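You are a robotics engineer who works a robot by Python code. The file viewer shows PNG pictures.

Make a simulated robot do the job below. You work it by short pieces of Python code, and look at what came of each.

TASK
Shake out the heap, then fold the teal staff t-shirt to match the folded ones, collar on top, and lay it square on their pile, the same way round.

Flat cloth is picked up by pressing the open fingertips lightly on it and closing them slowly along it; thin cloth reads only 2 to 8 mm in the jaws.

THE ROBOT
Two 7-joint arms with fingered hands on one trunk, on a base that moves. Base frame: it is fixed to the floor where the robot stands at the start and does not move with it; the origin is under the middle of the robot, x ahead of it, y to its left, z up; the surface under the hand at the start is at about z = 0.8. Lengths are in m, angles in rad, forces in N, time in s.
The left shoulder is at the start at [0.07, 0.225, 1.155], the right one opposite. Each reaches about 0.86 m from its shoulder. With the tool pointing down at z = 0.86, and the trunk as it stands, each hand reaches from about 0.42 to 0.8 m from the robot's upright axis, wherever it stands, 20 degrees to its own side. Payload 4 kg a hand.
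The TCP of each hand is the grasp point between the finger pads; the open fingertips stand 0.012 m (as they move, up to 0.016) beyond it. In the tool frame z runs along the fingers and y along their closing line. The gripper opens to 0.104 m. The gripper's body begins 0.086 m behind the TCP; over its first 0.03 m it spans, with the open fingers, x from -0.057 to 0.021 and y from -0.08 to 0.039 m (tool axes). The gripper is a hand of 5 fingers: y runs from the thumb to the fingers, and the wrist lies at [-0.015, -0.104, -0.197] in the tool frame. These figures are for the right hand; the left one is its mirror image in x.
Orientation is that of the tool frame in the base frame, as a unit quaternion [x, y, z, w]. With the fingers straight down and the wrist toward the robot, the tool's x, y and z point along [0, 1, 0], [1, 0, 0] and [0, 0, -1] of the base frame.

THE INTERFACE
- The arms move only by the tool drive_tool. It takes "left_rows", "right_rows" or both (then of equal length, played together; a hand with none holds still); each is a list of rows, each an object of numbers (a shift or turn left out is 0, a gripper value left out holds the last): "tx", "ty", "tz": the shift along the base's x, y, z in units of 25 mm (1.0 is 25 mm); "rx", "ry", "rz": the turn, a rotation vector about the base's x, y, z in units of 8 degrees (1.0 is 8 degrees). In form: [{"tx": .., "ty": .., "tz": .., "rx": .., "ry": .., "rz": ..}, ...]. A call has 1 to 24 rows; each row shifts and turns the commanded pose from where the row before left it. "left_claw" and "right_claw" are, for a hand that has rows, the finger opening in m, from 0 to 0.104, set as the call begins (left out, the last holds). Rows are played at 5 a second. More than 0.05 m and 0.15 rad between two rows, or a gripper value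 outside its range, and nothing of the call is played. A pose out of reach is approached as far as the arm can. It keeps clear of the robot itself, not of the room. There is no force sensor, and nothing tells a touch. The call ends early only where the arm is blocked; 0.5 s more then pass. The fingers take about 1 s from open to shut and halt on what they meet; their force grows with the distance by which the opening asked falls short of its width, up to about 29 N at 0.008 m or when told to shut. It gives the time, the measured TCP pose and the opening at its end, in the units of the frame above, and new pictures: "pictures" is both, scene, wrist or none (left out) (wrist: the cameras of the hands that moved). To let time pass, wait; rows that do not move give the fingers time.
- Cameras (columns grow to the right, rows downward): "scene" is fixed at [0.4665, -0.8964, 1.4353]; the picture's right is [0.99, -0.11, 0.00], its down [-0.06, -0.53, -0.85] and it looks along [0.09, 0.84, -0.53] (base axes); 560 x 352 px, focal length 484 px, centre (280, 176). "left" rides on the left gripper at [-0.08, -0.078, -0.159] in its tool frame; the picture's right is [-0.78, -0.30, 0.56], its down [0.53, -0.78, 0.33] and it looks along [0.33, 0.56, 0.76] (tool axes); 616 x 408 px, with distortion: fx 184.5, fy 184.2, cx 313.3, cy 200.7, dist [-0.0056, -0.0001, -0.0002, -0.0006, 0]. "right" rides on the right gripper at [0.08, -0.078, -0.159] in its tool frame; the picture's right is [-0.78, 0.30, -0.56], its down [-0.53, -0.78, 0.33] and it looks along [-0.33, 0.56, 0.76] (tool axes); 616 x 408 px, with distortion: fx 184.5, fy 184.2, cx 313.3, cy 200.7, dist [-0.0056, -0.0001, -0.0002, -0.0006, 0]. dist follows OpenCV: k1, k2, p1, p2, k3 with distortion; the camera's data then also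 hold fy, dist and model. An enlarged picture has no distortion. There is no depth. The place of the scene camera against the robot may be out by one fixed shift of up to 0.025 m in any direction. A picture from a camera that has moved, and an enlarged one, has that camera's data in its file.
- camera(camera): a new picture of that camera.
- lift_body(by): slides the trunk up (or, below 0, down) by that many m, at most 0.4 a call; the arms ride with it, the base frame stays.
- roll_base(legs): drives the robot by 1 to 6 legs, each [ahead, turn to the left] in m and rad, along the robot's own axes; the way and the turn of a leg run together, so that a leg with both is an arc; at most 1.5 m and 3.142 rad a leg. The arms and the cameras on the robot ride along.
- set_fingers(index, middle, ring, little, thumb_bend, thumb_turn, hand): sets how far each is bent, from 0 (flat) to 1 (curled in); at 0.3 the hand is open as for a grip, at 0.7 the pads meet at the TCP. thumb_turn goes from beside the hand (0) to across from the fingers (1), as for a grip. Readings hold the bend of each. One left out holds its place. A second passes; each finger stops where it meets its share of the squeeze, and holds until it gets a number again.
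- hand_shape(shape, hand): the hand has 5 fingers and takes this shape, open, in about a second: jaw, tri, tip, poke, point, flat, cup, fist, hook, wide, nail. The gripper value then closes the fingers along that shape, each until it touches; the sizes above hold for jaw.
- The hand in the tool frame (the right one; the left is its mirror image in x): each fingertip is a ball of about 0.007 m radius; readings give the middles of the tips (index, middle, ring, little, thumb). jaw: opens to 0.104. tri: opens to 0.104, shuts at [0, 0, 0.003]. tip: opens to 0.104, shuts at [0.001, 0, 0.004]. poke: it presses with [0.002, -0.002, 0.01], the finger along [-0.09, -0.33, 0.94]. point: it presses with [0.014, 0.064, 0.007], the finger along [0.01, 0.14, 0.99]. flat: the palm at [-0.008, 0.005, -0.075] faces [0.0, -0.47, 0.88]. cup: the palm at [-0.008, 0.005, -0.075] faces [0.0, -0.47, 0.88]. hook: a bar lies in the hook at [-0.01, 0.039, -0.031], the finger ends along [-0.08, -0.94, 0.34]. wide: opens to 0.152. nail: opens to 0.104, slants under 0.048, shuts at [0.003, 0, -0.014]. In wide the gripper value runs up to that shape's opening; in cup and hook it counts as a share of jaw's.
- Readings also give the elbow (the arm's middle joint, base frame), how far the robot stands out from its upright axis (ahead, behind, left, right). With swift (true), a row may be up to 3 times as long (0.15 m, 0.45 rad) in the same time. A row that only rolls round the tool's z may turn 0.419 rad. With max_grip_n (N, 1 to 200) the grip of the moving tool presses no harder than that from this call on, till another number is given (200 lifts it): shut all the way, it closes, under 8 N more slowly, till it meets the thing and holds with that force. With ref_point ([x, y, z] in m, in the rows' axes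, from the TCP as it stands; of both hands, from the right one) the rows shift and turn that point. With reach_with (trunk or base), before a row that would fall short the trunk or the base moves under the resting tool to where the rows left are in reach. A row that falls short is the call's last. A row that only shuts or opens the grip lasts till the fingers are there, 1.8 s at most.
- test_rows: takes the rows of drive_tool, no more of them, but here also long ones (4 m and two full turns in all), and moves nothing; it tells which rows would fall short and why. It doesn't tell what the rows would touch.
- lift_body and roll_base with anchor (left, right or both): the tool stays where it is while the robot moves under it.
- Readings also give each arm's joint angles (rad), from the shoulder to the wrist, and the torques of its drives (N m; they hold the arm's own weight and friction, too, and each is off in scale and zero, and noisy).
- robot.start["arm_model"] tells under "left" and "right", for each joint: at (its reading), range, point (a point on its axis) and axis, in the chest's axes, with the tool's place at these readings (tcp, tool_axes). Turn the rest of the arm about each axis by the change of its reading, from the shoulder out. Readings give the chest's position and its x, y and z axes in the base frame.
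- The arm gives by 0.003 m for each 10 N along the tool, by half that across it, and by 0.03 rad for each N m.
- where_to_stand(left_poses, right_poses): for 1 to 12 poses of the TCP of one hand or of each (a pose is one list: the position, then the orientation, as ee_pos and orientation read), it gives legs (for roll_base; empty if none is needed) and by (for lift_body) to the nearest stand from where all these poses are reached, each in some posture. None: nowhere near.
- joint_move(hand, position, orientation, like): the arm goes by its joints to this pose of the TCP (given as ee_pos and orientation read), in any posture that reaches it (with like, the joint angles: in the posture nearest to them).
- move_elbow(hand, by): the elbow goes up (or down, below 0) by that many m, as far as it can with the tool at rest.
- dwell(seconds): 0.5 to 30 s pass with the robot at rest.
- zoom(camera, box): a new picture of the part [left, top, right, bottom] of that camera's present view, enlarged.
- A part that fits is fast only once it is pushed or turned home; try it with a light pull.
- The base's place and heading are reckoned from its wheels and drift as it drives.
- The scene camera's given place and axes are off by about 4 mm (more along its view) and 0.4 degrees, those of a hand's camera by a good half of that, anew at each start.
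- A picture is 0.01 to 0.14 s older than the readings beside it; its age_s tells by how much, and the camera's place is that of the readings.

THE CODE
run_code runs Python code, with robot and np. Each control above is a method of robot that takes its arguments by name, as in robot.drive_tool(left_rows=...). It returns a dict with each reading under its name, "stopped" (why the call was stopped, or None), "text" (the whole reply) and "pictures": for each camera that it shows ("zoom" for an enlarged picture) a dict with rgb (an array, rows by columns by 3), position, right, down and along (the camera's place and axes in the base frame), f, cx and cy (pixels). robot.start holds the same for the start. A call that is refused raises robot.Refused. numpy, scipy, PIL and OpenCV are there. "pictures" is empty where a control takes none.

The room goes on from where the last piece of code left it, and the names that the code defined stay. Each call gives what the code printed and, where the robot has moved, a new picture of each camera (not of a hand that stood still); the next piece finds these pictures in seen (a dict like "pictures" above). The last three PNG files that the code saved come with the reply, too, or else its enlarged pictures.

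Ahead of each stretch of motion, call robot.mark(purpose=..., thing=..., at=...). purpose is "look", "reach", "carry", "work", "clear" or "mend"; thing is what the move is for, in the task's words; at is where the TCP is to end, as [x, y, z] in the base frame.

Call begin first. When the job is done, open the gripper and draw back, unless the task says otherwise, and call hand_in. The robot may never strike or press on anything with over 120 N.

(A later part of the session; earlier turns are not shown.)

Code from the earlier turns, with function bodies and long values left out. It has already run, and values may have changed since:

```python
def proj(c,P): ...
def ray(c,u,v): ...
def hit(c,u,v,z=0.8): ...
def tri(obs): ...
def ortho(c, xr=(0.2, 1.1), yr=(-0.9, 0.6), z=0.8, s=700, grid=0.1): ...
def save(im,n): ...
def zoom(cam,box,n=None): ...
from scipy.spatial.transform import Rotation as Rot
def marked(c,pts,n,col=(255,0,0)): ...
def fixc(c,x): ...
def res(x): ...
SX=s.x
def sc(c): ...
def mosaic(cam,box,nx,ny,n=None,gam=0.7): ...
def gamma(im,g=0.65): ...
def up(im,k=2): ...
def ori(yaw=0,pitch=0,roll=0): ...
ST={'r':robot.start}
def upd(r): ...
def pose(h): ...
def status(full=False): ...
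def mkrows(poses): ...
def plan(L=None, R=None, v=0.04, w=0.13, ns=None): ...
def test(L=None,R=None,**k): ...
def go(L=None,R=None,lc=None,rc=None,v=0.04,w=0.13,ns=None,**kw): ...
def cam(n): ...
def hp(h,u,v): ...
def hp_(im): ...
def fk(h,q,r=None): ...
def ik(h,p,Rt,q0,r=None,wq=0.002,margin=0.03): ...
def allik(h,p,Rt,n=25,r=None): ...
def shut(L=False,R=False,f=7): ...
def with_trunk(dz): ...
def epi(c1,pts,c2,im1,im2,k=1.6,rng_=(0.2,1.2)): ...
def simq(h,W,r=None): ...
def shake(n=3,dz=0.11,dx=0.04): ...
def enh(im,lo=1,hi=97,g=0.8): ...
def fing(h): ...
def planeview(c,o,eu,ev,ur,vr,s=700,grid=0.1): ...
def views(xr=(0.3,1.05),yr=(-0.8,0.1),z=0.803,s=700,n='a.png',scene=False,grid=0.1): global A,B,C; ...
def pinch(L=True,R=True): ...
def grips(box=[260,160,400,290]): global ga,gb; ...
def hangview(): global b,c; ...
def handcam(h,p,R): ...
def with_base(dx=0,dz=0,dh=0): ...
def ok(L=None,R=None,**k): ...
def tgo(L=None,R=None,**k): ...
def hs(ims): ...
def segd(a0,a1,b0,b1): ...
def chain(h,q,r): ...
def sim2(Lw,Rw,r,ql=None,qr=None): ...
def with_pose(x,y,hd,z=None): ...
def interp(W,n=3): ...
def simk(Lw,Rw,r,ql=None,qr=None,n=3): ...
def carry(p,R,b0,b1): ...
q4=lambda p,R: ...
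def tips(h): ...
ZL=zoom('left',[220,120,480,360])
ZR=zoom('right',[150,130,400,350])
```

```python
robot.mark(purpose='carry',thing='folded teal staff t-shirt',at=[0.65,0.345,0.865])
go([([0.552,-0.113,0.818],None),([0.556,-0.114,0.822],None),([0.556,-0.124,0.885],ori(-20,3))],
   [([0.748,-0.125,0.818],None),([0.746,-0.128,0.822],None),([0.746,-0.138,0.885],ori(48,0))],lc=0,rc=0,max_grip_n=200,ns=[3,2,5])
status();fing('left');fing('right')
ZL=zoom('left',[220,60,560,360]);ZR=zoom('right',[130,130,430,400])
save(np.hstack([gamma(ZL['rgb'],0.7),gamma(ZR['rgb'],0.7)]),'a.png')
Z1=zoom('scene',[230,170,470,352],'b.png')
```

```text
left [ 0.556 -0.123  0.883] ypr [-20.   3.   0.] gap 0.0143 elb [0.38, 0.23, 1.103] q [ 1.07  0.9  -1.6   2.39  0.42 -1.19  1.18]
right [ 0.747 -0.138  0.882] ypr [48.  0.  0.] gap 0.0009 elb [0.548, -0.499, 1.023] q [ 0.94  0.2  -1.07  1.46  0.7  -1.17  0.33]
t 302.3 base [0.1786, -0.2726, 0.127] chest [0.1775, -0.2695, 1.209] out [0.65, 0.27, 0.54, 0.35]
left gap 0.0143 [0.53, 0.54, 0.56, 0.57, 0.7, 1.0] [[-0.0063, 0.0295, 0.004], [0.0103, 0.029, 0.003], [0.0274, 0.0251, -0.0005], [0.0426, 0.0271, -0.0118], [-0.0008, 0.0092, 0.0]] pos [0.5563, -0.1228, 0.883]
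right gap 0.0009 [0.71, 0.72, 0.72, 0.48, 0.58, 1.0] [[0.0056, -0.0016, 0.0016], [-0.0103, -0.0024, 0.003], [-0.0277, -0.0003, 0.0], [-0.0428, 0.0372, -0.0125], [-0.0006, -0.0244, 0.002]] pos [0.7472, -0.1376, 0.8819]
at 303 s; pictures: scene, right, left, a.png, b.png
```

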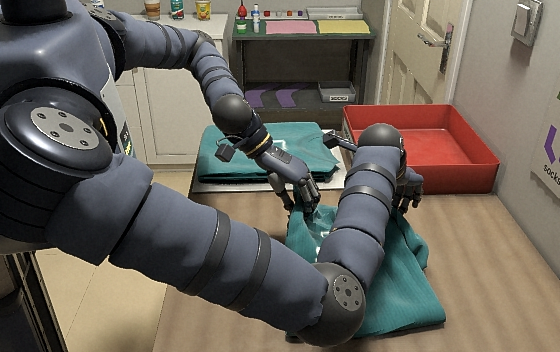

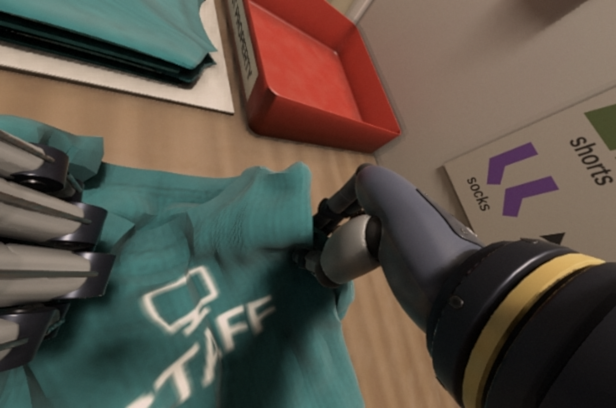

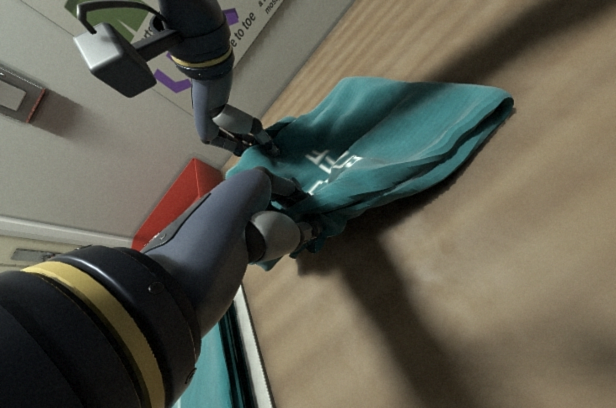

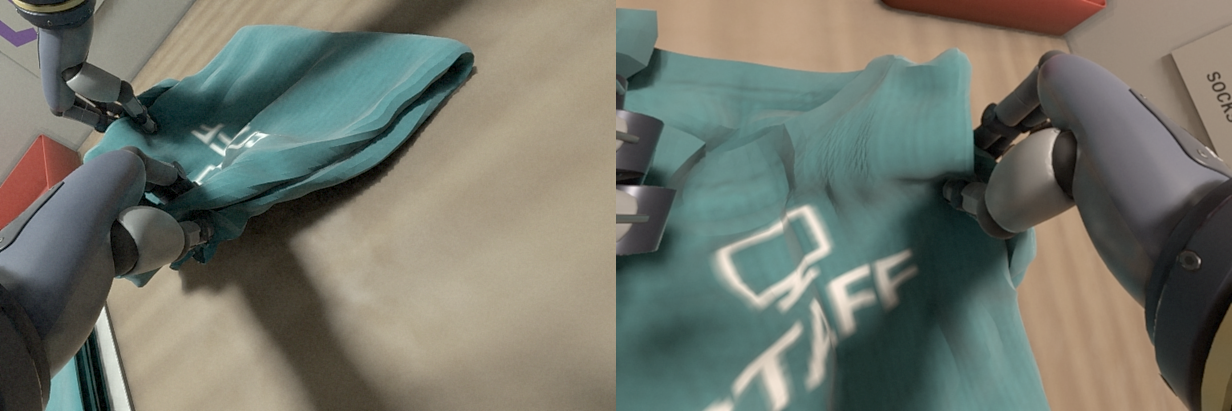

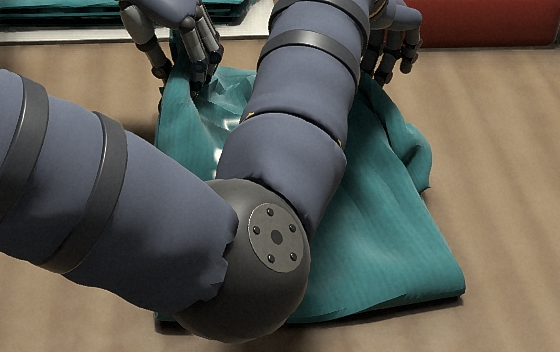

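```python
tgo([([0.546,-0.135,0.92],ori(-22,2)),([0.55,-0.165,1.01],ori(-28,2,-8))],[([0.757,-0.148,0.92],ori(48,2)),([0.762,-0.19,1.01],ori(44,8))],v=0.02)
status();fing('left');fing('right')
ZL=zoom('left',[200,40,600,400]);ZR=zoom('right',[60,100,430,408])
save(np.hstack([gamma(ZL['rgb'],0.7),gamma(ZR['rgb'],0.7)]),'a.png')
Z1=zoom('scene',[230,130,500,352],'b.png')
```

```text
left [ 0.55  -0.166  1.009] ypr [-28.   2.  -8.] gap 0.0145 elb [0.411, 0.228, 1.166] q [ 1.37  0.86 -1.4   2.45  0.99 -1.19  1.07]
right [ 0.762 -0.191  1.01 ] ypr [44.  8. -0.] gap 0.0011 elb [0.563, -0.548, 1.058] q [ 1.03  0.36 -0.91  1.73  0.77 -1.32  0.4 ]
t 305.0 base [0.1786, -0.2726, 0.127] chest [0.1776, -0.2698, 1.2092] out [0.65, 0.27, 0.53, 0.4]
left gap 0.0145 [0.53, 0.54, 0.56, 0.57, 0.7, 1.0] [[-0.0059, 0.0295, 0.0041], [0.0109, 0.0279, 0.0026], [0.0274, 0.0251, -0.0005], [0.0426, 0.0271, -0.0118], [-0.0008, 0.0092, 0.0]] pos [0.5496, -0.1655, 1.0089]
right gap 0.0011 [0.71, 0.72, 0.72, 0.48, 0.58, 1.0] [[0.0053, -0.0019, 0.0033], [-0.0103, -0.0024, 0.003], [-0.0277, -0.0003, 0.0], [-0.0428, 0.0372, -0.0125], [-0.0002, -0.0231, 0.0019]] pos [0.7617, -0.1908, 1.0097]
at 306 s; pictures: scene, right, left, a.png, b.png
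```

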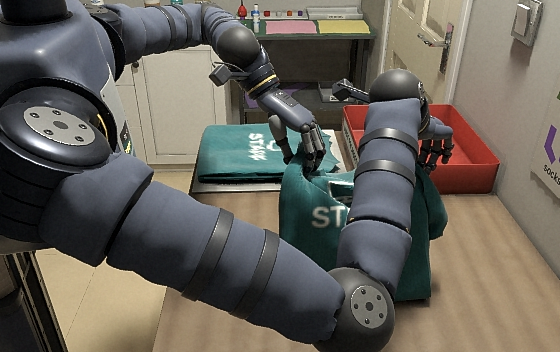

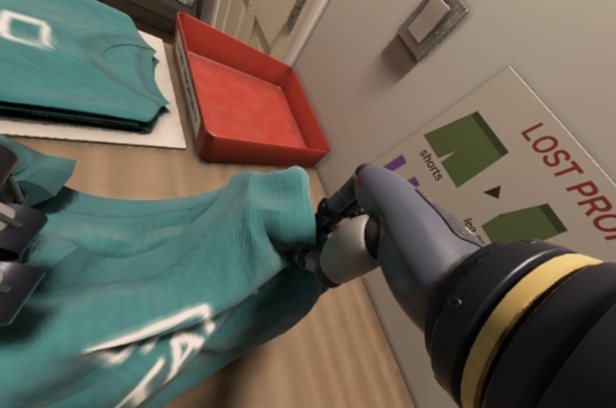

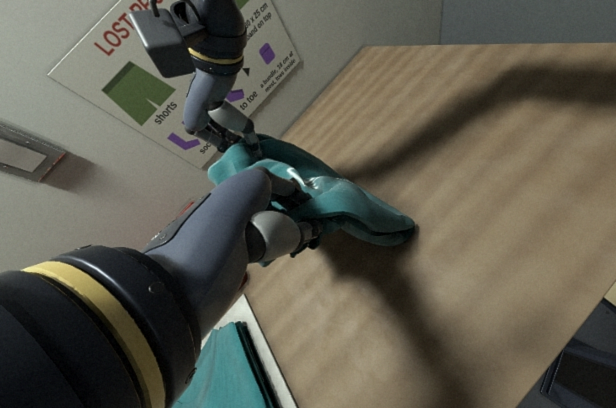

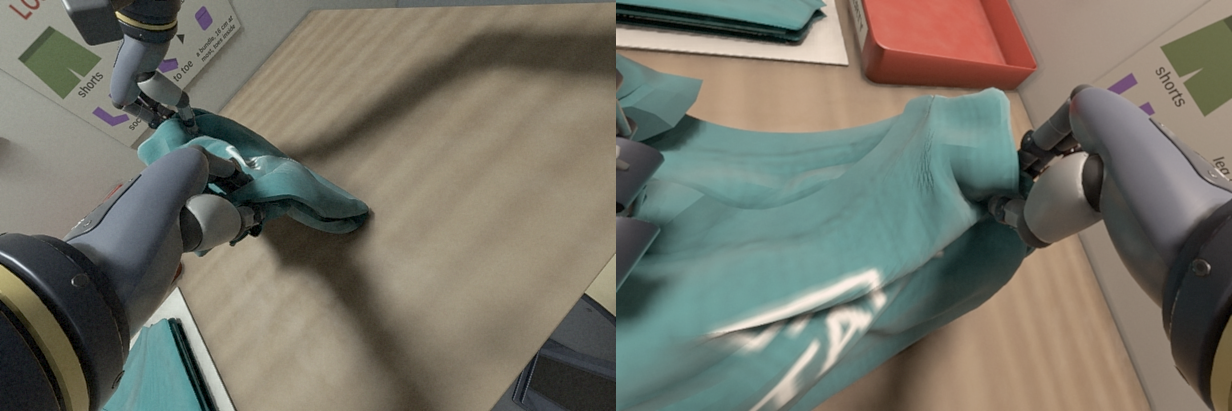

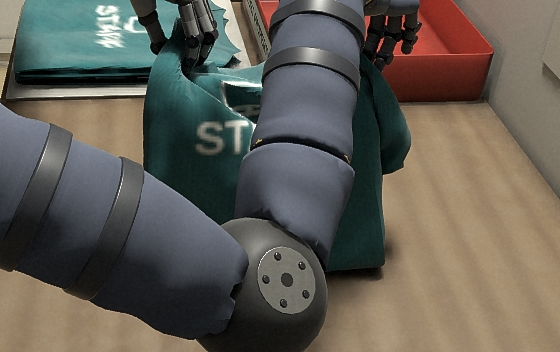

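```python
b0=ST['r']['robot x, y, heading']
def back(p,R,b1):
    Q=Rot.from_euler('z',b0[2]-np.radians(b1[2]))
    return Q.apply(np.array(p)-[b1[0],b1[1],0])+[b0[0],b0[1],0],Q*R
for b in [(0.03,0.38,-25,1.33),(0.04,0.42,-30,1.35),(0.05,0.40,-28,1.38)]:
    print(b)
    L2=[([0.52,0.335,1.19],ori(-95,3,-10)),([0.435,0.345,1.12],ori(-100,3,-10)),([0.545,0.345,0.99],ori(-108,3,-8)),([0.654,0.34,0.868],ori(-114,4))]
    R2=[([0.50,0.12,1.19],ori(-18,12,5)),([0.415,0.128,1.12],ori(-20,10,8)),([0.525,0.126,0.99],ori(-32,8,5)),([0.631,0.121,0.868],ori(-43,0))]
    rr=with_trunk(b[3]-1.209)
    dz=np.array([0,0,b[3]-1.209])
    lc_,rc_=back(*L2[0],b),back(*R2[0],b);print(lc_[0].round(3),rc_[0].round(3))
    ql,qr=simk([(pose('left')[0]+dz,pose('left')[1]),lc_],[(pose('right')[0]+dz,pose('right')[1]),rc_],rr,n=4)
    simk(L2,R2,with_pose(*b),ql,qr,n=4)
```

```text
(0.03, 0.38, -25, 1.33)
[ 0.617 -0.049  1.19 ] [ 0.715 -0.241  1.19 ]
L [ 1.37  0.86 -1.4   2.44  1.   -1.19  1.07] 0.0 [0.41 0.23 1.29] R [ 1.03  0.36 -0.91  1.73  0.77 -1.32  0.4 ] 0.0 [ 0.56 -0.55  1.18] d 0.104
L [ 1.37  1.02 -1.17  1.89  1.94 -1.22 -0.35] 0.0 [0.37 0.26 1.3 ] R [ 1.01  0.38 -0.84  2.09  0.49 -1.75  0.97] 0.0 [ 0.56 -0.56  1.18] d 0.175
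L [ 1.37  1.03 -1.17  1.89  1.95 -1.23 -0.36] 0.0 [0.47 0.73 1.3 ] R [ 1.01  0.37 -0.85  2.09  0.48 -1.75  0.97] 0.0 [ 0.2  -0.06  1.18] d 0.175
L [ 1.21  1.12 -1.24  2.18  1.82 -1.04 -0.32] 0.0 [0.45 0.75 1.28] R [ 0.76  0.53 -0.88  2.38  0.38 -1.74  1.11] 0.0 [ 0.12 -0.08  1.13] d 0.177
L [ 1.04  0.93 -1.29  1.61  1.9  -1.08 -0.96] 0.0 [0.46 0.7  1.23] R [ 0.72  0.31 -1.06  1.8   0.08 -1.51  1.22] 0.0 [ 0.16 -0.02  1.1 ] d 0.143
L [ 0.96  0.57 -1.23  0.81  1.98 -1.16 -1.64] 0.0 [0.47 0.6  1.17] R [ 0.87 -0.12 -1.07  0.78  0.07 -1.17  1.27] 0.0 [0.25 0.09 1.13] d 0.121
(0.04, 0.42, -30, 1.35)
[ 0.612 -0.05   1.19 ] [ 0.726 -0.233  1.19 ]
L [ 1.37  0.86 -1.4   2.44  1.   -1.19  1.07] 0.0 [0.41 0.23 1.31] R [ 1.03  0.36 -0.91  1.73  0.77 -1.32  0.4 ] 0.0 [ 0.56 -0.55  1.2 ] d 0.104
L [ 1.35  1.07 -1.21  1.95  1.88 -1.13 -0.26] 0.0 [0.35 0.26 1.32] R [ 0.97  0.4  -0.85  2.04  0.51 -1.62  0.89] 0.0 [ 0.55 -0.56  1.19] d 0.175
L [ 1.35  1.08 -1.21  1.96  1.88 -1.13 -0.27] 0.0 [0.5  0.74 1.32] R [ 0.98  0.39 -0.85  2.04  0.5  -1.62  0.89] 0.0 [ 0.16 -0.04  1.19] d 0.175
L [ 1.2   1.14 -1.3   2.22  1.71 -0.95 -0.2 ] 0.0 [0.49 0.76 1.3 ] R [ 0.71  0.58 -0.87  2.31  0.41 -1.58  1.01] 0.0 [ 0.07 -0.05  1.14] d 0.177
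L [ 1.01  0.96 -1.33  1.65  1.87 -0.96 -0.9 ] 0.0 [0.5  0.72 1.24] R [ 0.69  0.29 -1.04  1.72  0.08 -1.38  1.13] 0.0 [0.13 0.02 1.11] d 0.143
L [ 0.91  0.62 -1.24  0.86  2.   -1.06 -1.6 ] 0.0 [0.5  0.62 1.18] R [ 0.89 -0.21 -1.05  0.58  0.06 -1.    1.2 ] 0.0 [0.25 0.14 1.16] d 0.121
(0.05, 0.4, -28, 1.38)
[ 0.6   -0.054  1.19 ] [ 0.708 -0.241  1.19 ]
L [ 1.37  0.86 -1.4   2.44  1.   -1.19  1.07] 0.0 [0.41 0.23 1.34] R [ 1.03  0.36 -0.91  1.73  0.77 -1.32  0.4 ] 0.0 [ 0.56 -0.55  1.23] d 0.104
L [ 1.3   1.09 -1.25  1.99  1.86 -1.07 -0.31] 0.0 [0.35 0.26 1.34] R [ 0.88  0.43 -0.88  2.11  0.42 -1.63  0.94] 0.0 [ 0.53 -0.57  1.2 ] d 0.175
L [ 1.3   1.1  -1.25  1.99  1.86 -1.07 -0.32] 0.0 [0.49 0.74 1.34] R [ 0.89  0.42 -0.88  2.11  0.42 -1.63  0.94] 0.0 [ 0.17 -0.05  1.2 ] d 0.175
L [ 1.15  1.15 -1.36  2.23  1.66 -0.89 -0.26] 0.0 [0.48 0.76 1.32] R [ 0.62  0.6  -0.92  2.36  0.29 -1.56  1.07] 0.0 [ 0.08 -0.07  1.16] d 0.177
L [ 0.97  0.94 -1.36  1.63  1.88 -0.92 -0.96] 0.0 [0.49 0.71 1.26] R [ 0.61  0.31 -1.06  1.74  0.   -1.36  1.19] 0.0 [0.14 0.01 1.12] d 0.143
L [ 0.88  0.57 -1.26  0.78  2.02 -1.05 -1.69] 0.0 [0.49 0.6  1.2 ] R [ 0.82 -0.19 -1.05  0.6  -0.   -0.99  1.27] 0.0 [0.26 0.12 1.17] d 0.121
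at 306 s; pictures: none, as the robot has not moved
```

```python
OFF={'left':np.array([0.002,0.019,0.003]),'right':np.array([0.0,-0.013,0.003])}
def pc(h):
    p,R=pose(h);return p+R.apply(OFF[h])
def pair(mid,ang,Rl,Rr,d=0.196,dz=0):
    u=np.array([np.cos(np.radians(ang)),np.sin(np.radians(ang)),0]);mid=np.array(mid,float)
    return (mid-u*d/2+[0,0,dz/2]-Rl.apply(OFF['left']),Rl),(mid+u*d/2-[0,0,dz/2]-Rr.apply(OFF['right']),Rr)
print(pc('left'),pc('right'),np.linalg.norm(pc('left')-pc('right')))
upd(robot.lift_body(by=0.12))
a=pair([0.66,-0.17,1.165],-35,ori(-45,3,-9),ori(29,10,3),0.194);b=pair([0.66,-0.148,1.195],-64,ori(-64,3,-10),ori(12,12,5),0.198)
tgo([a[0],b[0]],[a[1],b[1]],v=0.025,w=0.08)
status();fing('left');fing('right')
ZL=zoom('left',[150,40,600,400]);ZR=zoom('right',[30,100,430,408])
save(np.hstack([gamma(ZL['rgb'],0.7),gamma(ZR['rgb'],0.7)]),'a.png')
Z1=zoom('scene',[230,30,530,352],'b.png')
```

```text
[ 0.56720269 -0.17307285  1.00629284] [ 0.75275057 -0.1994806   1.0049508 ] 0.18742248223350919
left [ 0.607 -0.043  1.198] ypr [-64.   3. -10.] gap 0.0143 elb [0.358, 0.261, 1.31] q [ 1.42  1.06 -1.21  1.91  1.99 -1.23 -0.38]
right [ 0.715 -0.235  1.202] ypr [12. 12.  5.] gap 0.0009 elb [0.567, -0.547, 1.187] q [ 1.06  0.35 -0.86  2.07  0.48 -1.8   1.02]
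t 310.8 base [0.1786, -0.2726, 0.127] chest [0.178, -0.2691, 1.3299] out [0.58, 0.27, 0.58, 0.4]
left gap 0.0143 [0.53, 0.55, 0.57, 0.57, 0.7, 1.0] [[-0.0059, 0.0295, 0.0041], [0.0106, 0.0273, 0.0024], [0.0274, 0.025, 0.0002], [0.0426, 0.0271, -0.0118], [-0.0039, 0.0107, 0.0003]] pos [0.6071, -0.0427, 1.1982]
right gap 0.0009 [0.71, 0.72, 0.72, 0.48, 0.58, 1.0] [[0.0053, -0.0019, 0.0033], [-0.0099, -0.0004, 0.0038], [-0.0277, -0.0003, 0.0], [-0.0428, 0.0372, -0.0125], [-0.0028, -0.023, 0.0015]] pos [0.7154, -0.2347, 1.2025]
at 312 s; pictures: scene, right, left, a.png, b.png
```

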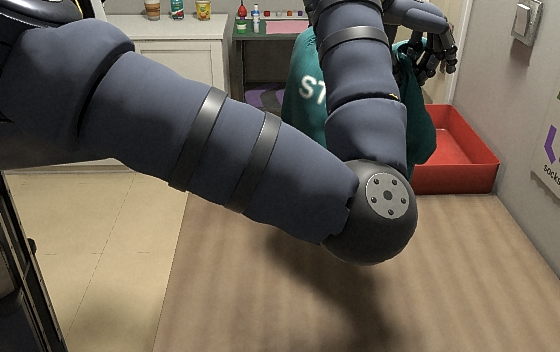

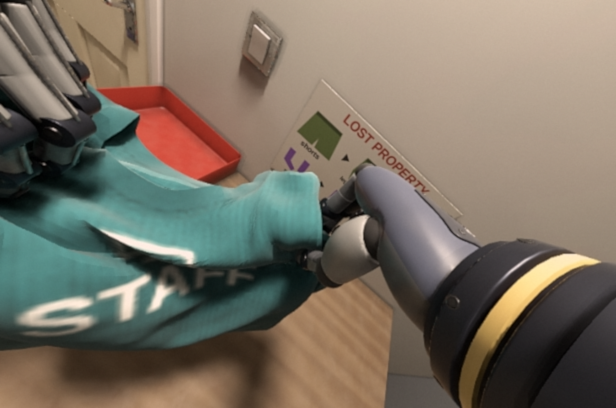

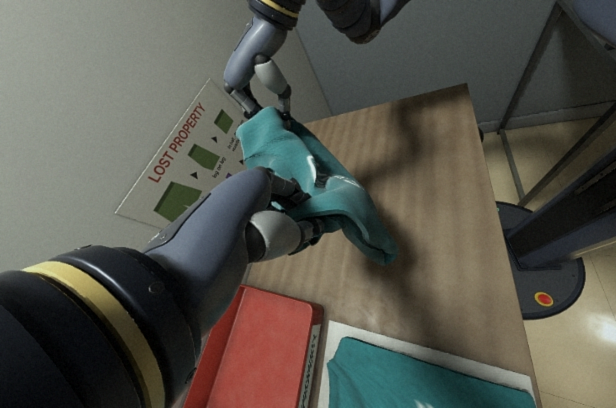

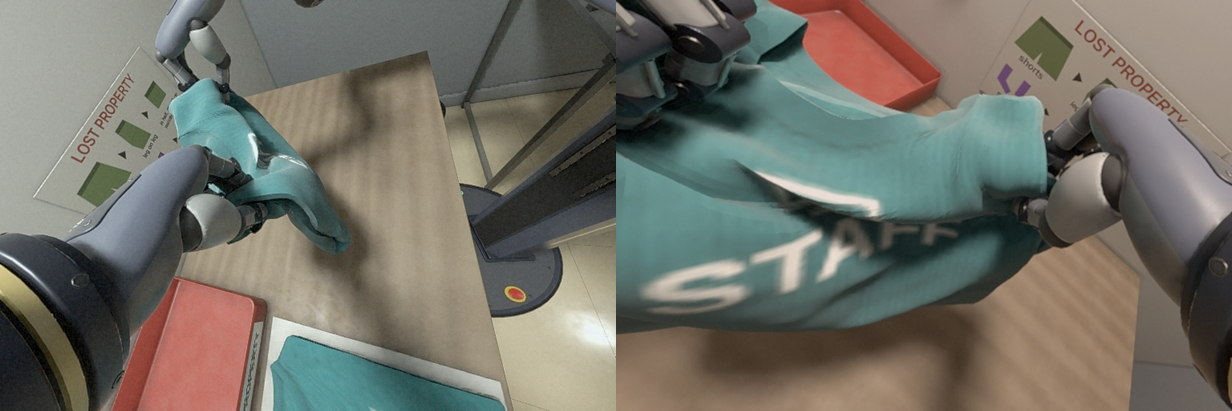

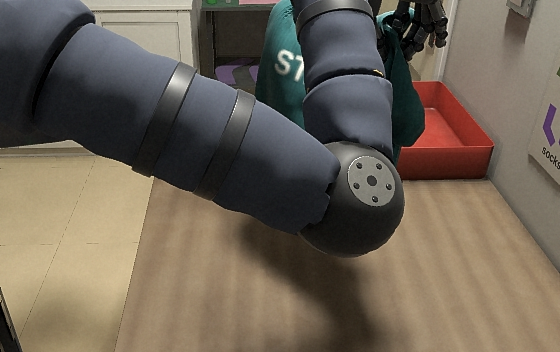

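```python
A=cam('left');B=cam('right');C=sc(cam('scene'))
Z=zoom('left',[440,100,616,340],'a.png')
save(gamma(ortho(A,(-0.2,0.6),(-0.8,0.1),0.8,800,0.1),0.6),'b.png')
for u,v in [(0,185),(40,275),(75,352)]:
    d=ray(C,u,v)
    for y in (-0.27,-0.35): print((C['position']+d*(y-C['position'][1])/d[1]).round(3),end=' ')
    print()
print('table edge',hit(A,470,88).round(3),hit(A,535,400).round(3))
```

```text
[ 0.135 -0.27   1.072] [ 0.178 -0.35   1.12 ] 
[ 0.147 -0.27   0.9  ] [ 0.188 -0.35   0.97 ] 
[ 0.161 -0.27   0.712] [ 0.2   -0.35   0.806] 
table edge [ 0.275 -0.714  0.8  ] [0.35  0.124 0.8  ]
at 312 s; pictures: a.png, b.png
```

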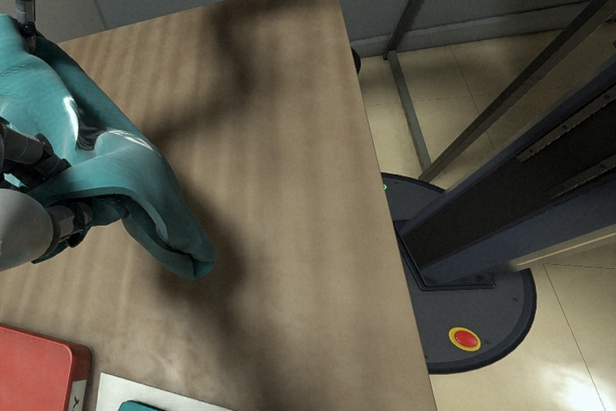

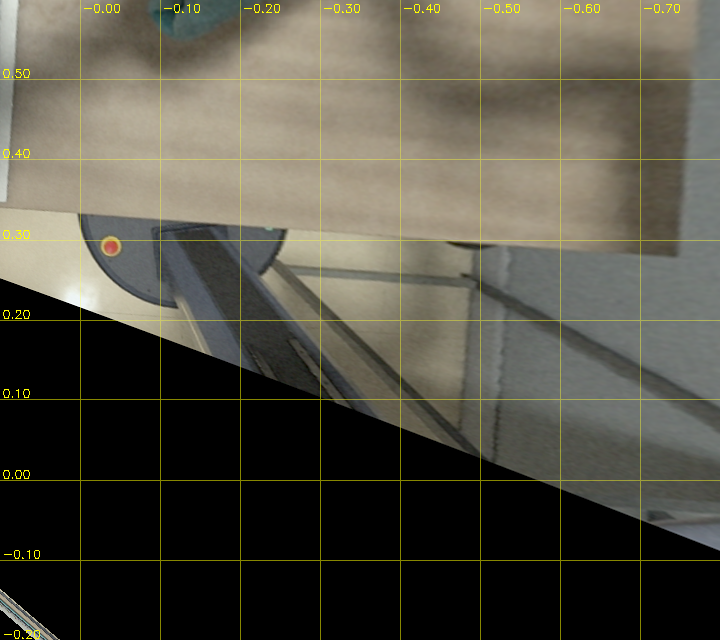

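```python
x,y,h=ST['r']['robot x, y, heading']
def arc(x,y,h,s,t):
    c=s if abs(t)<1e-6 else s*np.sin(t/2)/(t/2)
    return x+c*np.cos(h+t/2),y+c*np.sin(h+t/2),h+t
t1=1.58
for i in range(5):
    x1,y1,h1=arc(x,y,h,-0.07,t1);t1=np.arctan2(0.385-y1,0.04-x1)-h
s2=float(np.hypot(0.04-x1,0.385-y1));t3=np.radians(-25)-h1
legs=[[-0.07,round(float(t1),3)],[round(s2,3),0.0],[0.0,round(float(t3),3)]];print(legs)
upd(robot.roll_base(legs=legs))
status();fing('left');fing('right')
A=cam('left');B=cam('right');C=sc(cam('scene'))
save(np.hstack([gamma(ortho(x,(0.25,0.95),(-0.1,0.55),0.847,700,0.1),0.8) for x in (A,B,C)]),'a.png')
save(np.vstack([A['rgb'],B['rgb']]),'b.png')
```

```text
[[-0.07, 1.585], [0.715, 0.0], [0.0, -2.148]]
left [0.518 0.32  1.198] ypr [-99.   3. -10.] gap 0.0141 elb [0.489, 0.712, 1.309] q [ 1.42  1.06 -1.2   1.9   1.99 -1.23 -0.38]
right [0.496 0.101 1.202] ypr [-24.  12.   5.] gap 0.0007 elb [0.196, -0.067, 1.187] q [ 1.06  0.35 -0.86  2.07  0.48 -1.8   1.02]
t 324.7 base [0.0345, 0.3826, -0.483] chest [0.0361, 0.3822, 1.3299] out [0.58, 0.27, 0.58, 0.4]
left gap 0.0141 [0.53, 0.56, 0.57, 0.57, 0.7, 1.0] [[-0.0059, 0.0295, 0.0041], [0.0109, 0.0262, 0.0032], [0.0274, 0.025, 0.0002], [0.0426, 0.0271, -0.0118], [-0.0062, 0.0105, -0.0005]] pos [0.5175, 0.3204, 1.198]
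right gap 0.0007 [0.71, 0.71, 0.71, 0.48, 0.58, 1.0] [[0.0055, -0.0008, 0.0028], [-0.0104, -0.0001, 0.0038], [-0.0268, 0.0013, 0.0011], [-0.0428, 0.0372, -0.0125], [-0.0045, -0.0213, 0.003]] pos [0.4957, 0.1012, 1.2019]
at 325 s; pictures: scene, right, left, a.png, b.png
```

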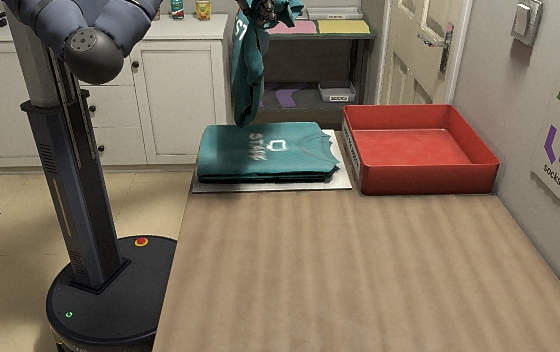

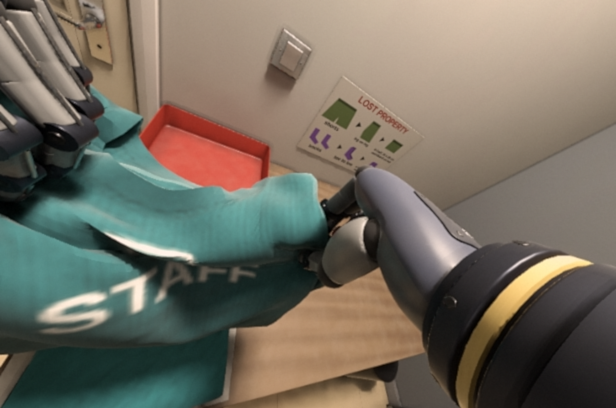

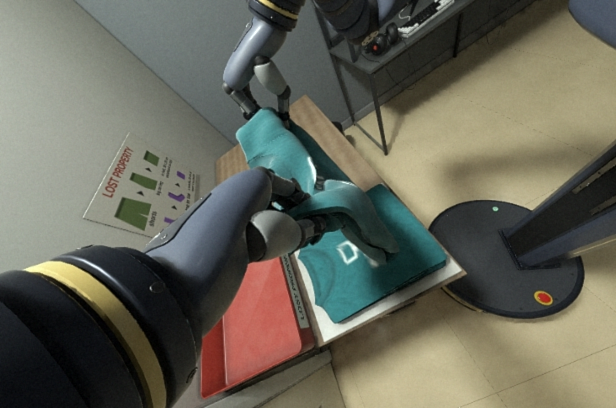

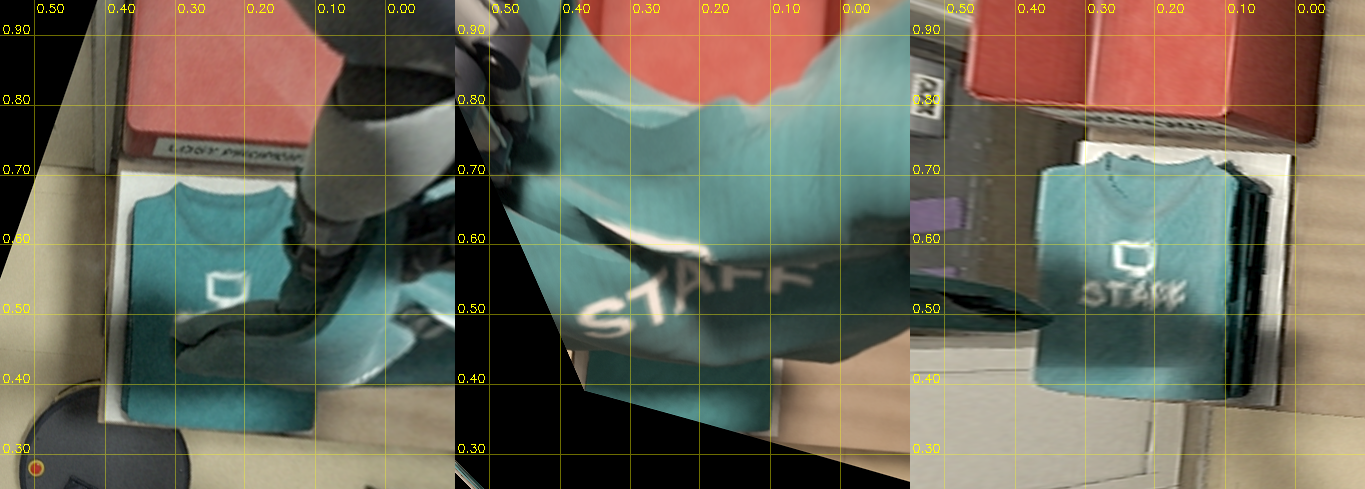

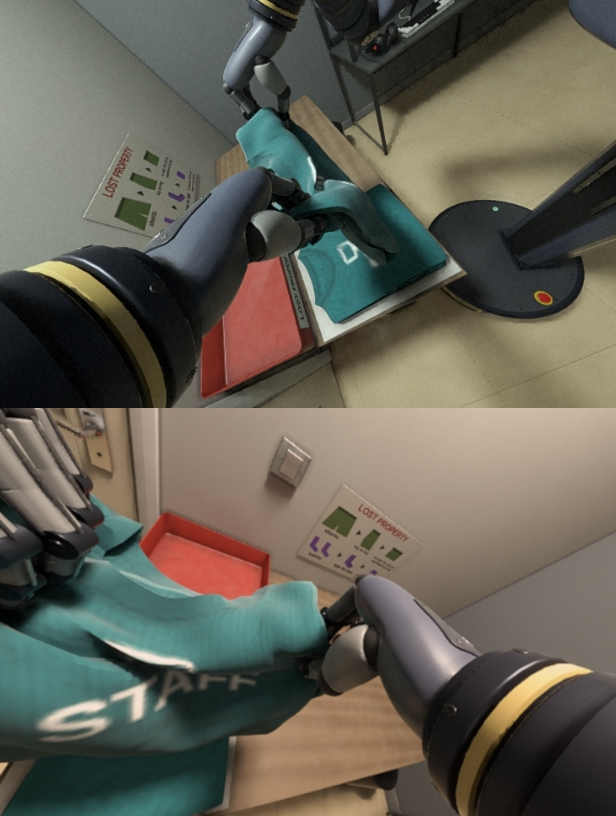

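```python
status()
A=cam('left');B=cam('right');C=sc(cam('scene'))
ZL=zoom('left',[280,160,480,350],'a.png')
ZS=zoom('scene',[170,0,390,200],'b.png')
ZR=zoom('right',[0,300,300,408])
save(np.hstack([gamma(ortho(x,(0.28,0.78),(0.02,0.45),0.847,1200,0.05),0.7) for x in (ZL,ZR)]),'c.png')
print(SX)
```

```text
left [0.518 0.32  1.198] ypr [-99.   3. -10.] gap 0.0141 elb [0.489, 0.712, 1.309] q [ 1.42  1.06 -1.2   1.9   1.99 -1.23 -0.38]
right [0.496 0.101 1.202] ypr [-24.  12.   5.] gap 0.0007 elb [0.196, -0.067, 1.187] q [ 1.06  0.35 -0.86  2.07  0.48 -1.8   1.02]
t 324.7 base [0.0345, 0.3826, -0.483] chest [0.0361, 0.3822, 1.3299] out [0.58, 0.27, 0.58, 0.4]
[-0.00070353  0.00804798  0.00502665  0.00804868 -0.00030507 -0.00469744]
at 325 s; pictures: a.png, b.png, c.png
```

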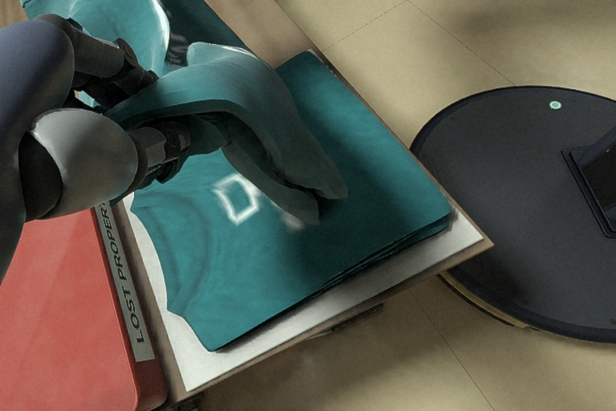

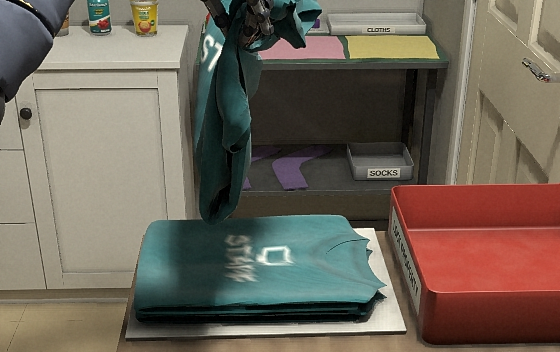

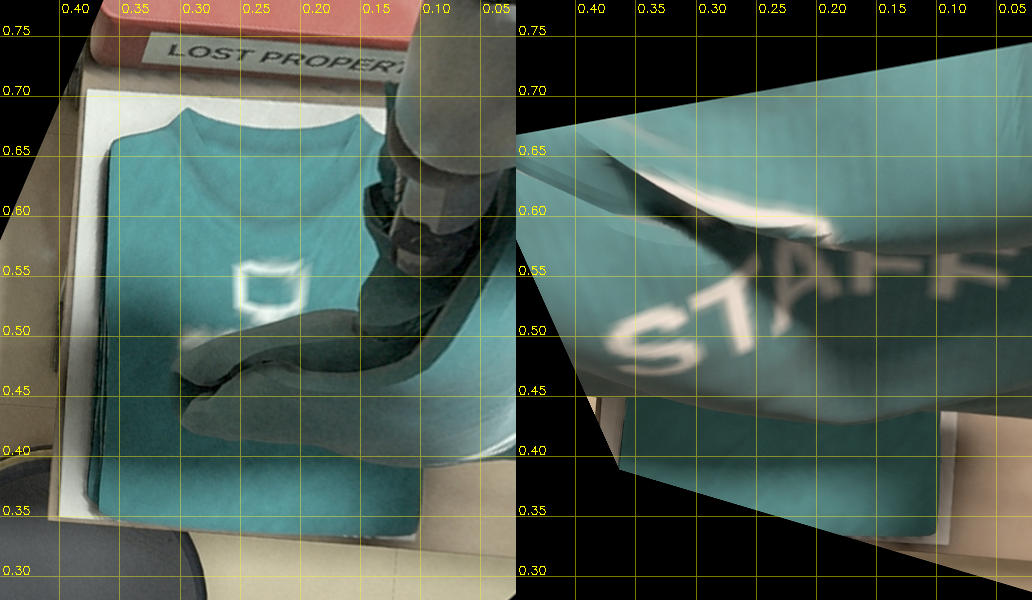

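```python
ZSc=sc(ZS)
ZR2=zoom('right',[180,360,260,408],'a.png')
P=[hit(ZL,186,391,0.813),hit(ZL,237,197,0.847),hit(ZL,168,310,0.847),hit(ZL,305,51,0.843),hit(ZL,212,350,0.843)]
S=[hit(ZSc,375,229,0.813),hit(ZSc,274,256,0.847),hit(ZSc,369,239,0.847),hit(ZSc,135,306,0.843),hit(ZSc,345,215,0.843)]
for p,s in zip(P,S):print(p.round(3),s.round(3),(p-s).round(3))
print('board near right',hit(ZSc,126,337,0.813).round(3),'far right',hit(ZSc,405,332,0.813).round(3), 'near-left',hit(ZL,482,237,0.813).round(3))
ZS2=sc(zoom('scene',[200,0,320,140],'b.png'))
print(A['position'],B['position'],pc('left'),pc('right'))
```

```text
[0.721 0.373 0.813] [0.765 0.371 0.813] [-0.044  0.003  0.   ]
[0.539 0.225 0.847] [0.581 0.23  0.847] [-0.042 -0.005  0.   ]
[0.689 0.294 0.847] [0.733 0.269 0.847] [-0.043  0.025  0.   ]
[0.337 0.1   0.843] [0.379 0.114 0.843] [-0.042 -0.014  0.   ]
[0.66  0.356 0.843] [0.713 0.367 0.843] [-0.053 -0.012  0.   ]
board near right [0.366 0.085 0.813] far right [0.741 0.055 0.813] near-left [0.341 0.398 0.813]
[0.4807 0.4149 1.3645] [0.4211 0.2064 1.3488] [0.51583955 0.30127008 1.19570019] [0.48475465 0.10630893 1.19623447]
at 325 s; pictures: a.png, b.png
```

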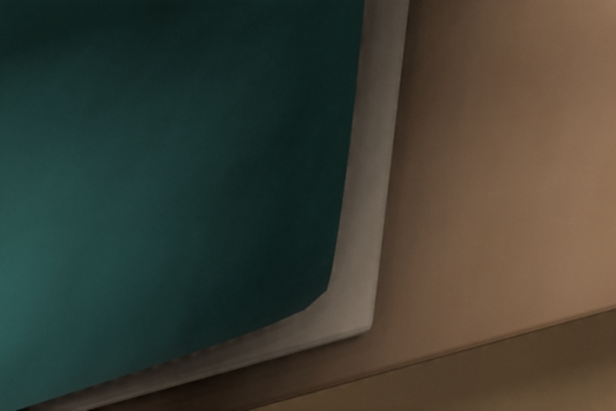

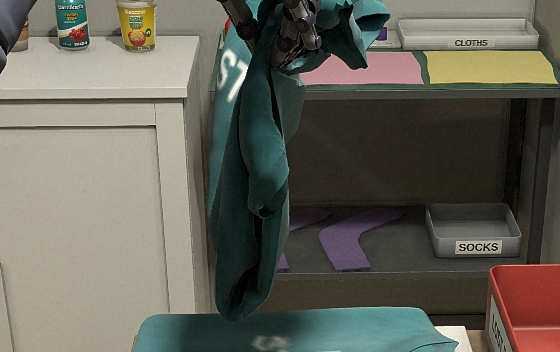

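```python
print('board near right',hit(ZR2,371,330,0.813).round(3),'pile corner',hit(ZR2,326,292,0.843).round(3))
SH=np.array([-0.043,-0.003,0.0])
def sc2(c):
    c=sc(c);c['position']=c['position']+SH;return c
def hity(c,u,v,y):
    d=ray(c,u,v);return c['position']+d*(y-c['position'][1])/d[1]
ZS3=dict(ZS2);ZS3['position']=ZS2['position']+SH
for y in (0.06,0.08,0.10): print(y,hity(ZS3,235,320,y).round(3),'sleeve tip',hity(ZS3,262,217,y-0.03).round(3))
for z in (0.90,0.92,0.94): print(z,hit(ZL,347,195,z).round(3),hit(ZL,318,223,z).round(3))
ZL2=zoom('left',[340,190,420,280],'a.png')
ZR3=zoom('right',[0,230,350,370],'b.png')
```

```text
board near right [0.32  0.082 0.813] pile corner [0.335 0.099 0.843]
0.06 [0.446 0.06  0.984] sleeve tip [0.47  0.03  1.088]
0.08 [0.446 0.08  0.975] sleeve tip [0.471 0.05  1.08 ]
0.1 [0.447 0.1   0.965] sleeve tip [0.472 0.07  1.073]
0.9 [0.432 0.309 0.9  ] [0.474 0.317 0.9  ]
0.92 [0.434 0.314 0.92 ] [0.475 0.321 0.92 ]
0.94 [0.436 0.319 0.94 ] [0.475 0.325 0.94 ]
at 325 s; pictures: a.png, b.png
```

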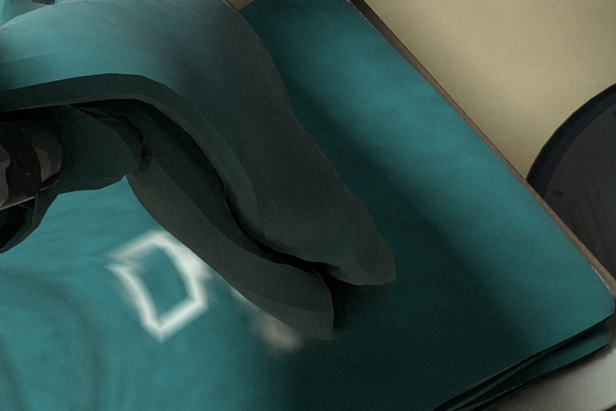

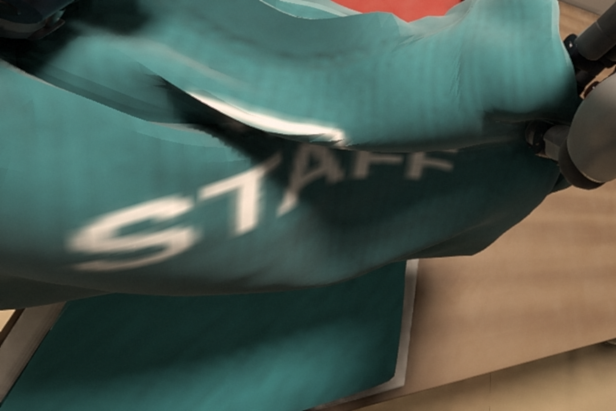

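```python
a=pair([0.43,0.232,1.14],-99,ori(-100,3,-10),ori(-23,11,7),0.198);b=pair([0.402,0.238,1.092],-99,ori(-101,3,-10),ori(-23,10,8),0.198)
robot.mark(purpose='carry',thing='folded teal staff t-shirt onto the pile',at=[0.615,0.335,0.868])
simk([pose('left'),a[0],b[0]],[pose('right'),a[1],b[1]],ST['r'])
tgo([a[0],b[0]],[a[1],b[1]],v=[0.02,0.012])
status();fing('left');fing('right')
ZL=zoom('left',[290,130,530,380],'a.png')
ZS=sc2(zoom('scene',[160,20,360,200],'b.png'))
save(gamma(ortho(ZL,(0.26,0.72),(0.05,0.45),0.855,1300,0.05),0.6),'c.png')
```

```text
L [ 1.42  1.05 -1.2   1.9   1.99 -1.23 -0.38] 0.0 [0.49 0.71 1.31] R [ 1.06  0.35 -0.86  2.07  0.47 -1.8   1.02] 0.0 [ 0.2  -0.07  1.19] d 0.167
L [ 1.29  1.22 -1.26  2.2   1.9  -1.05 -0.33] 0.0 [0.46 0.76 1.3 ] R [ 0.87  0.44 -0.93  2.33  0.39 -1.83  1.14] 0.0 [ 0.15 -0.07  1.14] d 0.173
L [ 1.19  1.24 -1.33  2.28  1.78 -0.93 -0.33] 0.0 [0.45 0.77 1.29] R [ 0.74  0.52 -1.    2.4   0.29 -1.75  1.19] 0.0 [ 0.11 -0.08  1.12] d 0.175
left [0.419 0.356 1.095] ypr [-101.    3.  -10.] gap 0.0141 elb [0.447, 0.767, 1.285] q [ 1.16  1.25 -1.29  2.28  1.78 -0.94 -0.33]
right [0.398 0.136 1.097] ypr [-23.  10.   8.] gap 0.0007 elb [0.106, -0.076, 1.118] q [ 0.74  0.52 -1.    2.4   0.28 -1.75  1.19]
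t 327.8 base [0.0345, 0.3826, -0.483] chest [0.0358, 0.3827, 1.3299] out [0.48, 0.27, 0.6, 0.45]
left gap 0.0141 [0.53, 0.56, 0.57, 0.57, 0.7, 1.0] [[-0.0059, 0.0295, 0.0041], [0.0109, 0.0262, 0.0032], [0.0274, 0.025, 0.0002], [0.0426, 0.0271, -0.0118], [-0.0059, 0.0112, -0.0009]] pos [0.419, 0.3558, 1.0946]
right gap 0.0007 [0.71, 0.71, 0.71, 0.48, 0.58, 1.0] [[0.0063, -0.0022, 0.0025], [-0.0104, -0.0001, 0.0038], [-0.0268, 0.0013, 0.0011], [-0.0428, 0.0372, -0.0125], [-0.0045, -0.0213, 0.003]] pos [0.3977, 0.1361, 1.0974]
at 329 s; pictures: scene, right, left, a.png, b.png, c.png
```

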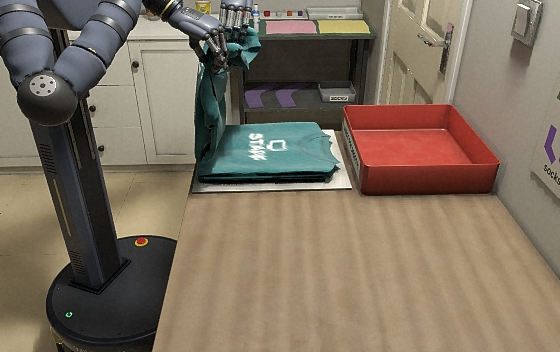

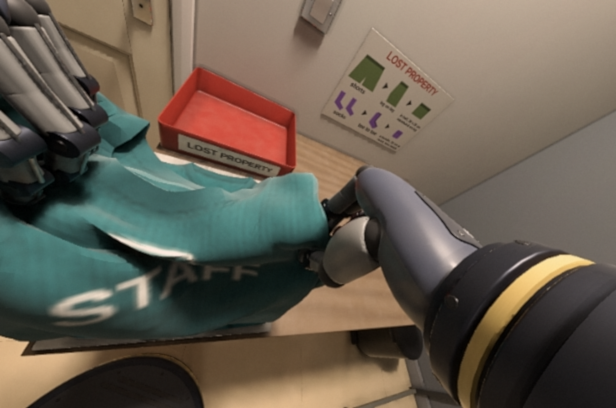

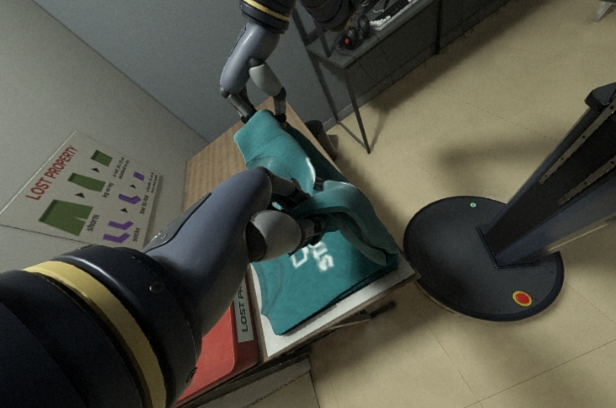

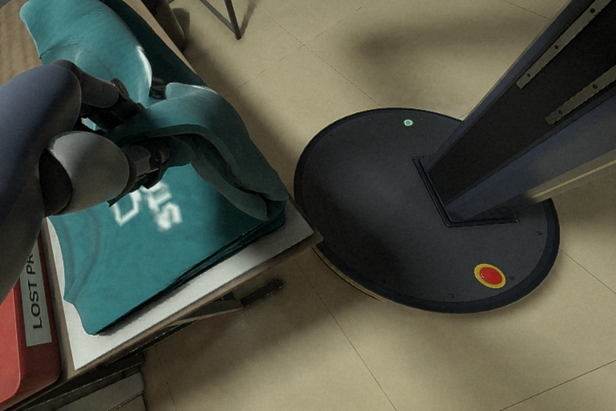

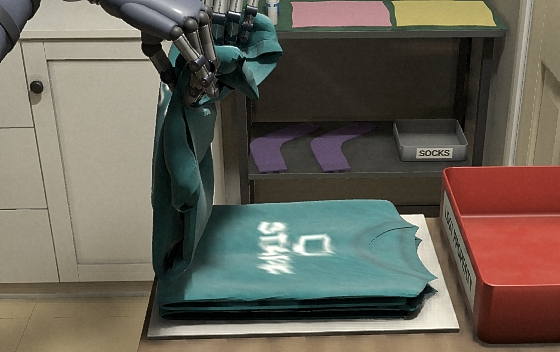

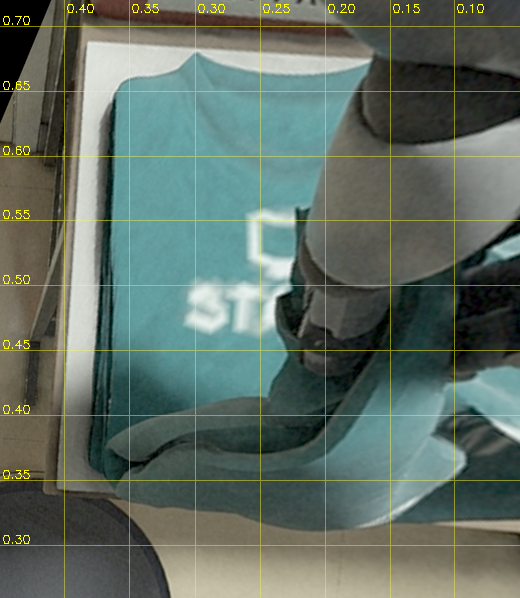

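```python
W=[pair([0.398,0.237,1.072],-99,ori(-101,3,-10),ori(-23,10,8),0.198),
   pair([0.445,0.234,1.036],-99,ori(-104,3,-9),ori(-27,9,7),0.198),
   pair([0.502,0.230,0.985],-98.5,ori(-107,3,-7),ori(-32,7,5),0.2)]
tgo([w[0] for w in W],[w[1] for w in W],v=[0.008,0.014,0.016])
status();fing('left');fing('right')
ZL=zoom('left',[250,100,500,380],'a.png')
ZS=sc2(zoom('scene',[170,60,370,200],'b.png'))
B=cam('right')
save(np.hstack([gamma(ortho(x,(0.26,0.72),(0.03,0.45),0.855,1200,0.05),0.6) for x in (ZL,B)]),'c.png')
```

```text
left [0.521 0.347 0.987] ypr [-107.    3.   -7.] gap 0.0141 elb [0.47, 0.722, 1.242] q [ 1.03  1.06 -1.36  1.78  1.88 -0.94 -0.87]
right [0.497 0.124 0.99 ] ypr [-32.   7.   5.] gap 0.0007 elb [0.14, -0.029, 1.095] q [ 0.71  0.33 -1.1   1.87  0.11 -1.53  1.22]
t 331.8 base [0.0345, 0.3826, -0.483] chest [0.0353, 0.3826, 1.3302] out [0.57, 0.27, 0.57, 0.38]
left gap 0.0141 [0.53, 0.56, 0.57, 0.57, 0.7, 1.0] [[-0.0059, 0.0295, 0.0041], [0.0109, 0.0262, 0.0032], [0.0274, 0.025, 0.0002], [0.0426, 0.0271, -0.0118], [-0.0068, 0.011, -0.0006]] pos [0.5209, 0.3469, 0.9874]
right gap 0.0007 [0.71, 0.71, 0.71, 0.48, 0.58, 1.0] [[0.0063, -0.0022, 0.0025], [-0.0104, -0.0001, 0.0038], [-0.0268, 0.0013, 0.0011], [-0.0428, 0.0372, -0.0125], [-0.0048, -0.0215, 0.002]] pos [0.4968, 0.1237, 0.9901]
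at 332 s; pictures: scene, right, left, a.png, b.png, c.png
```

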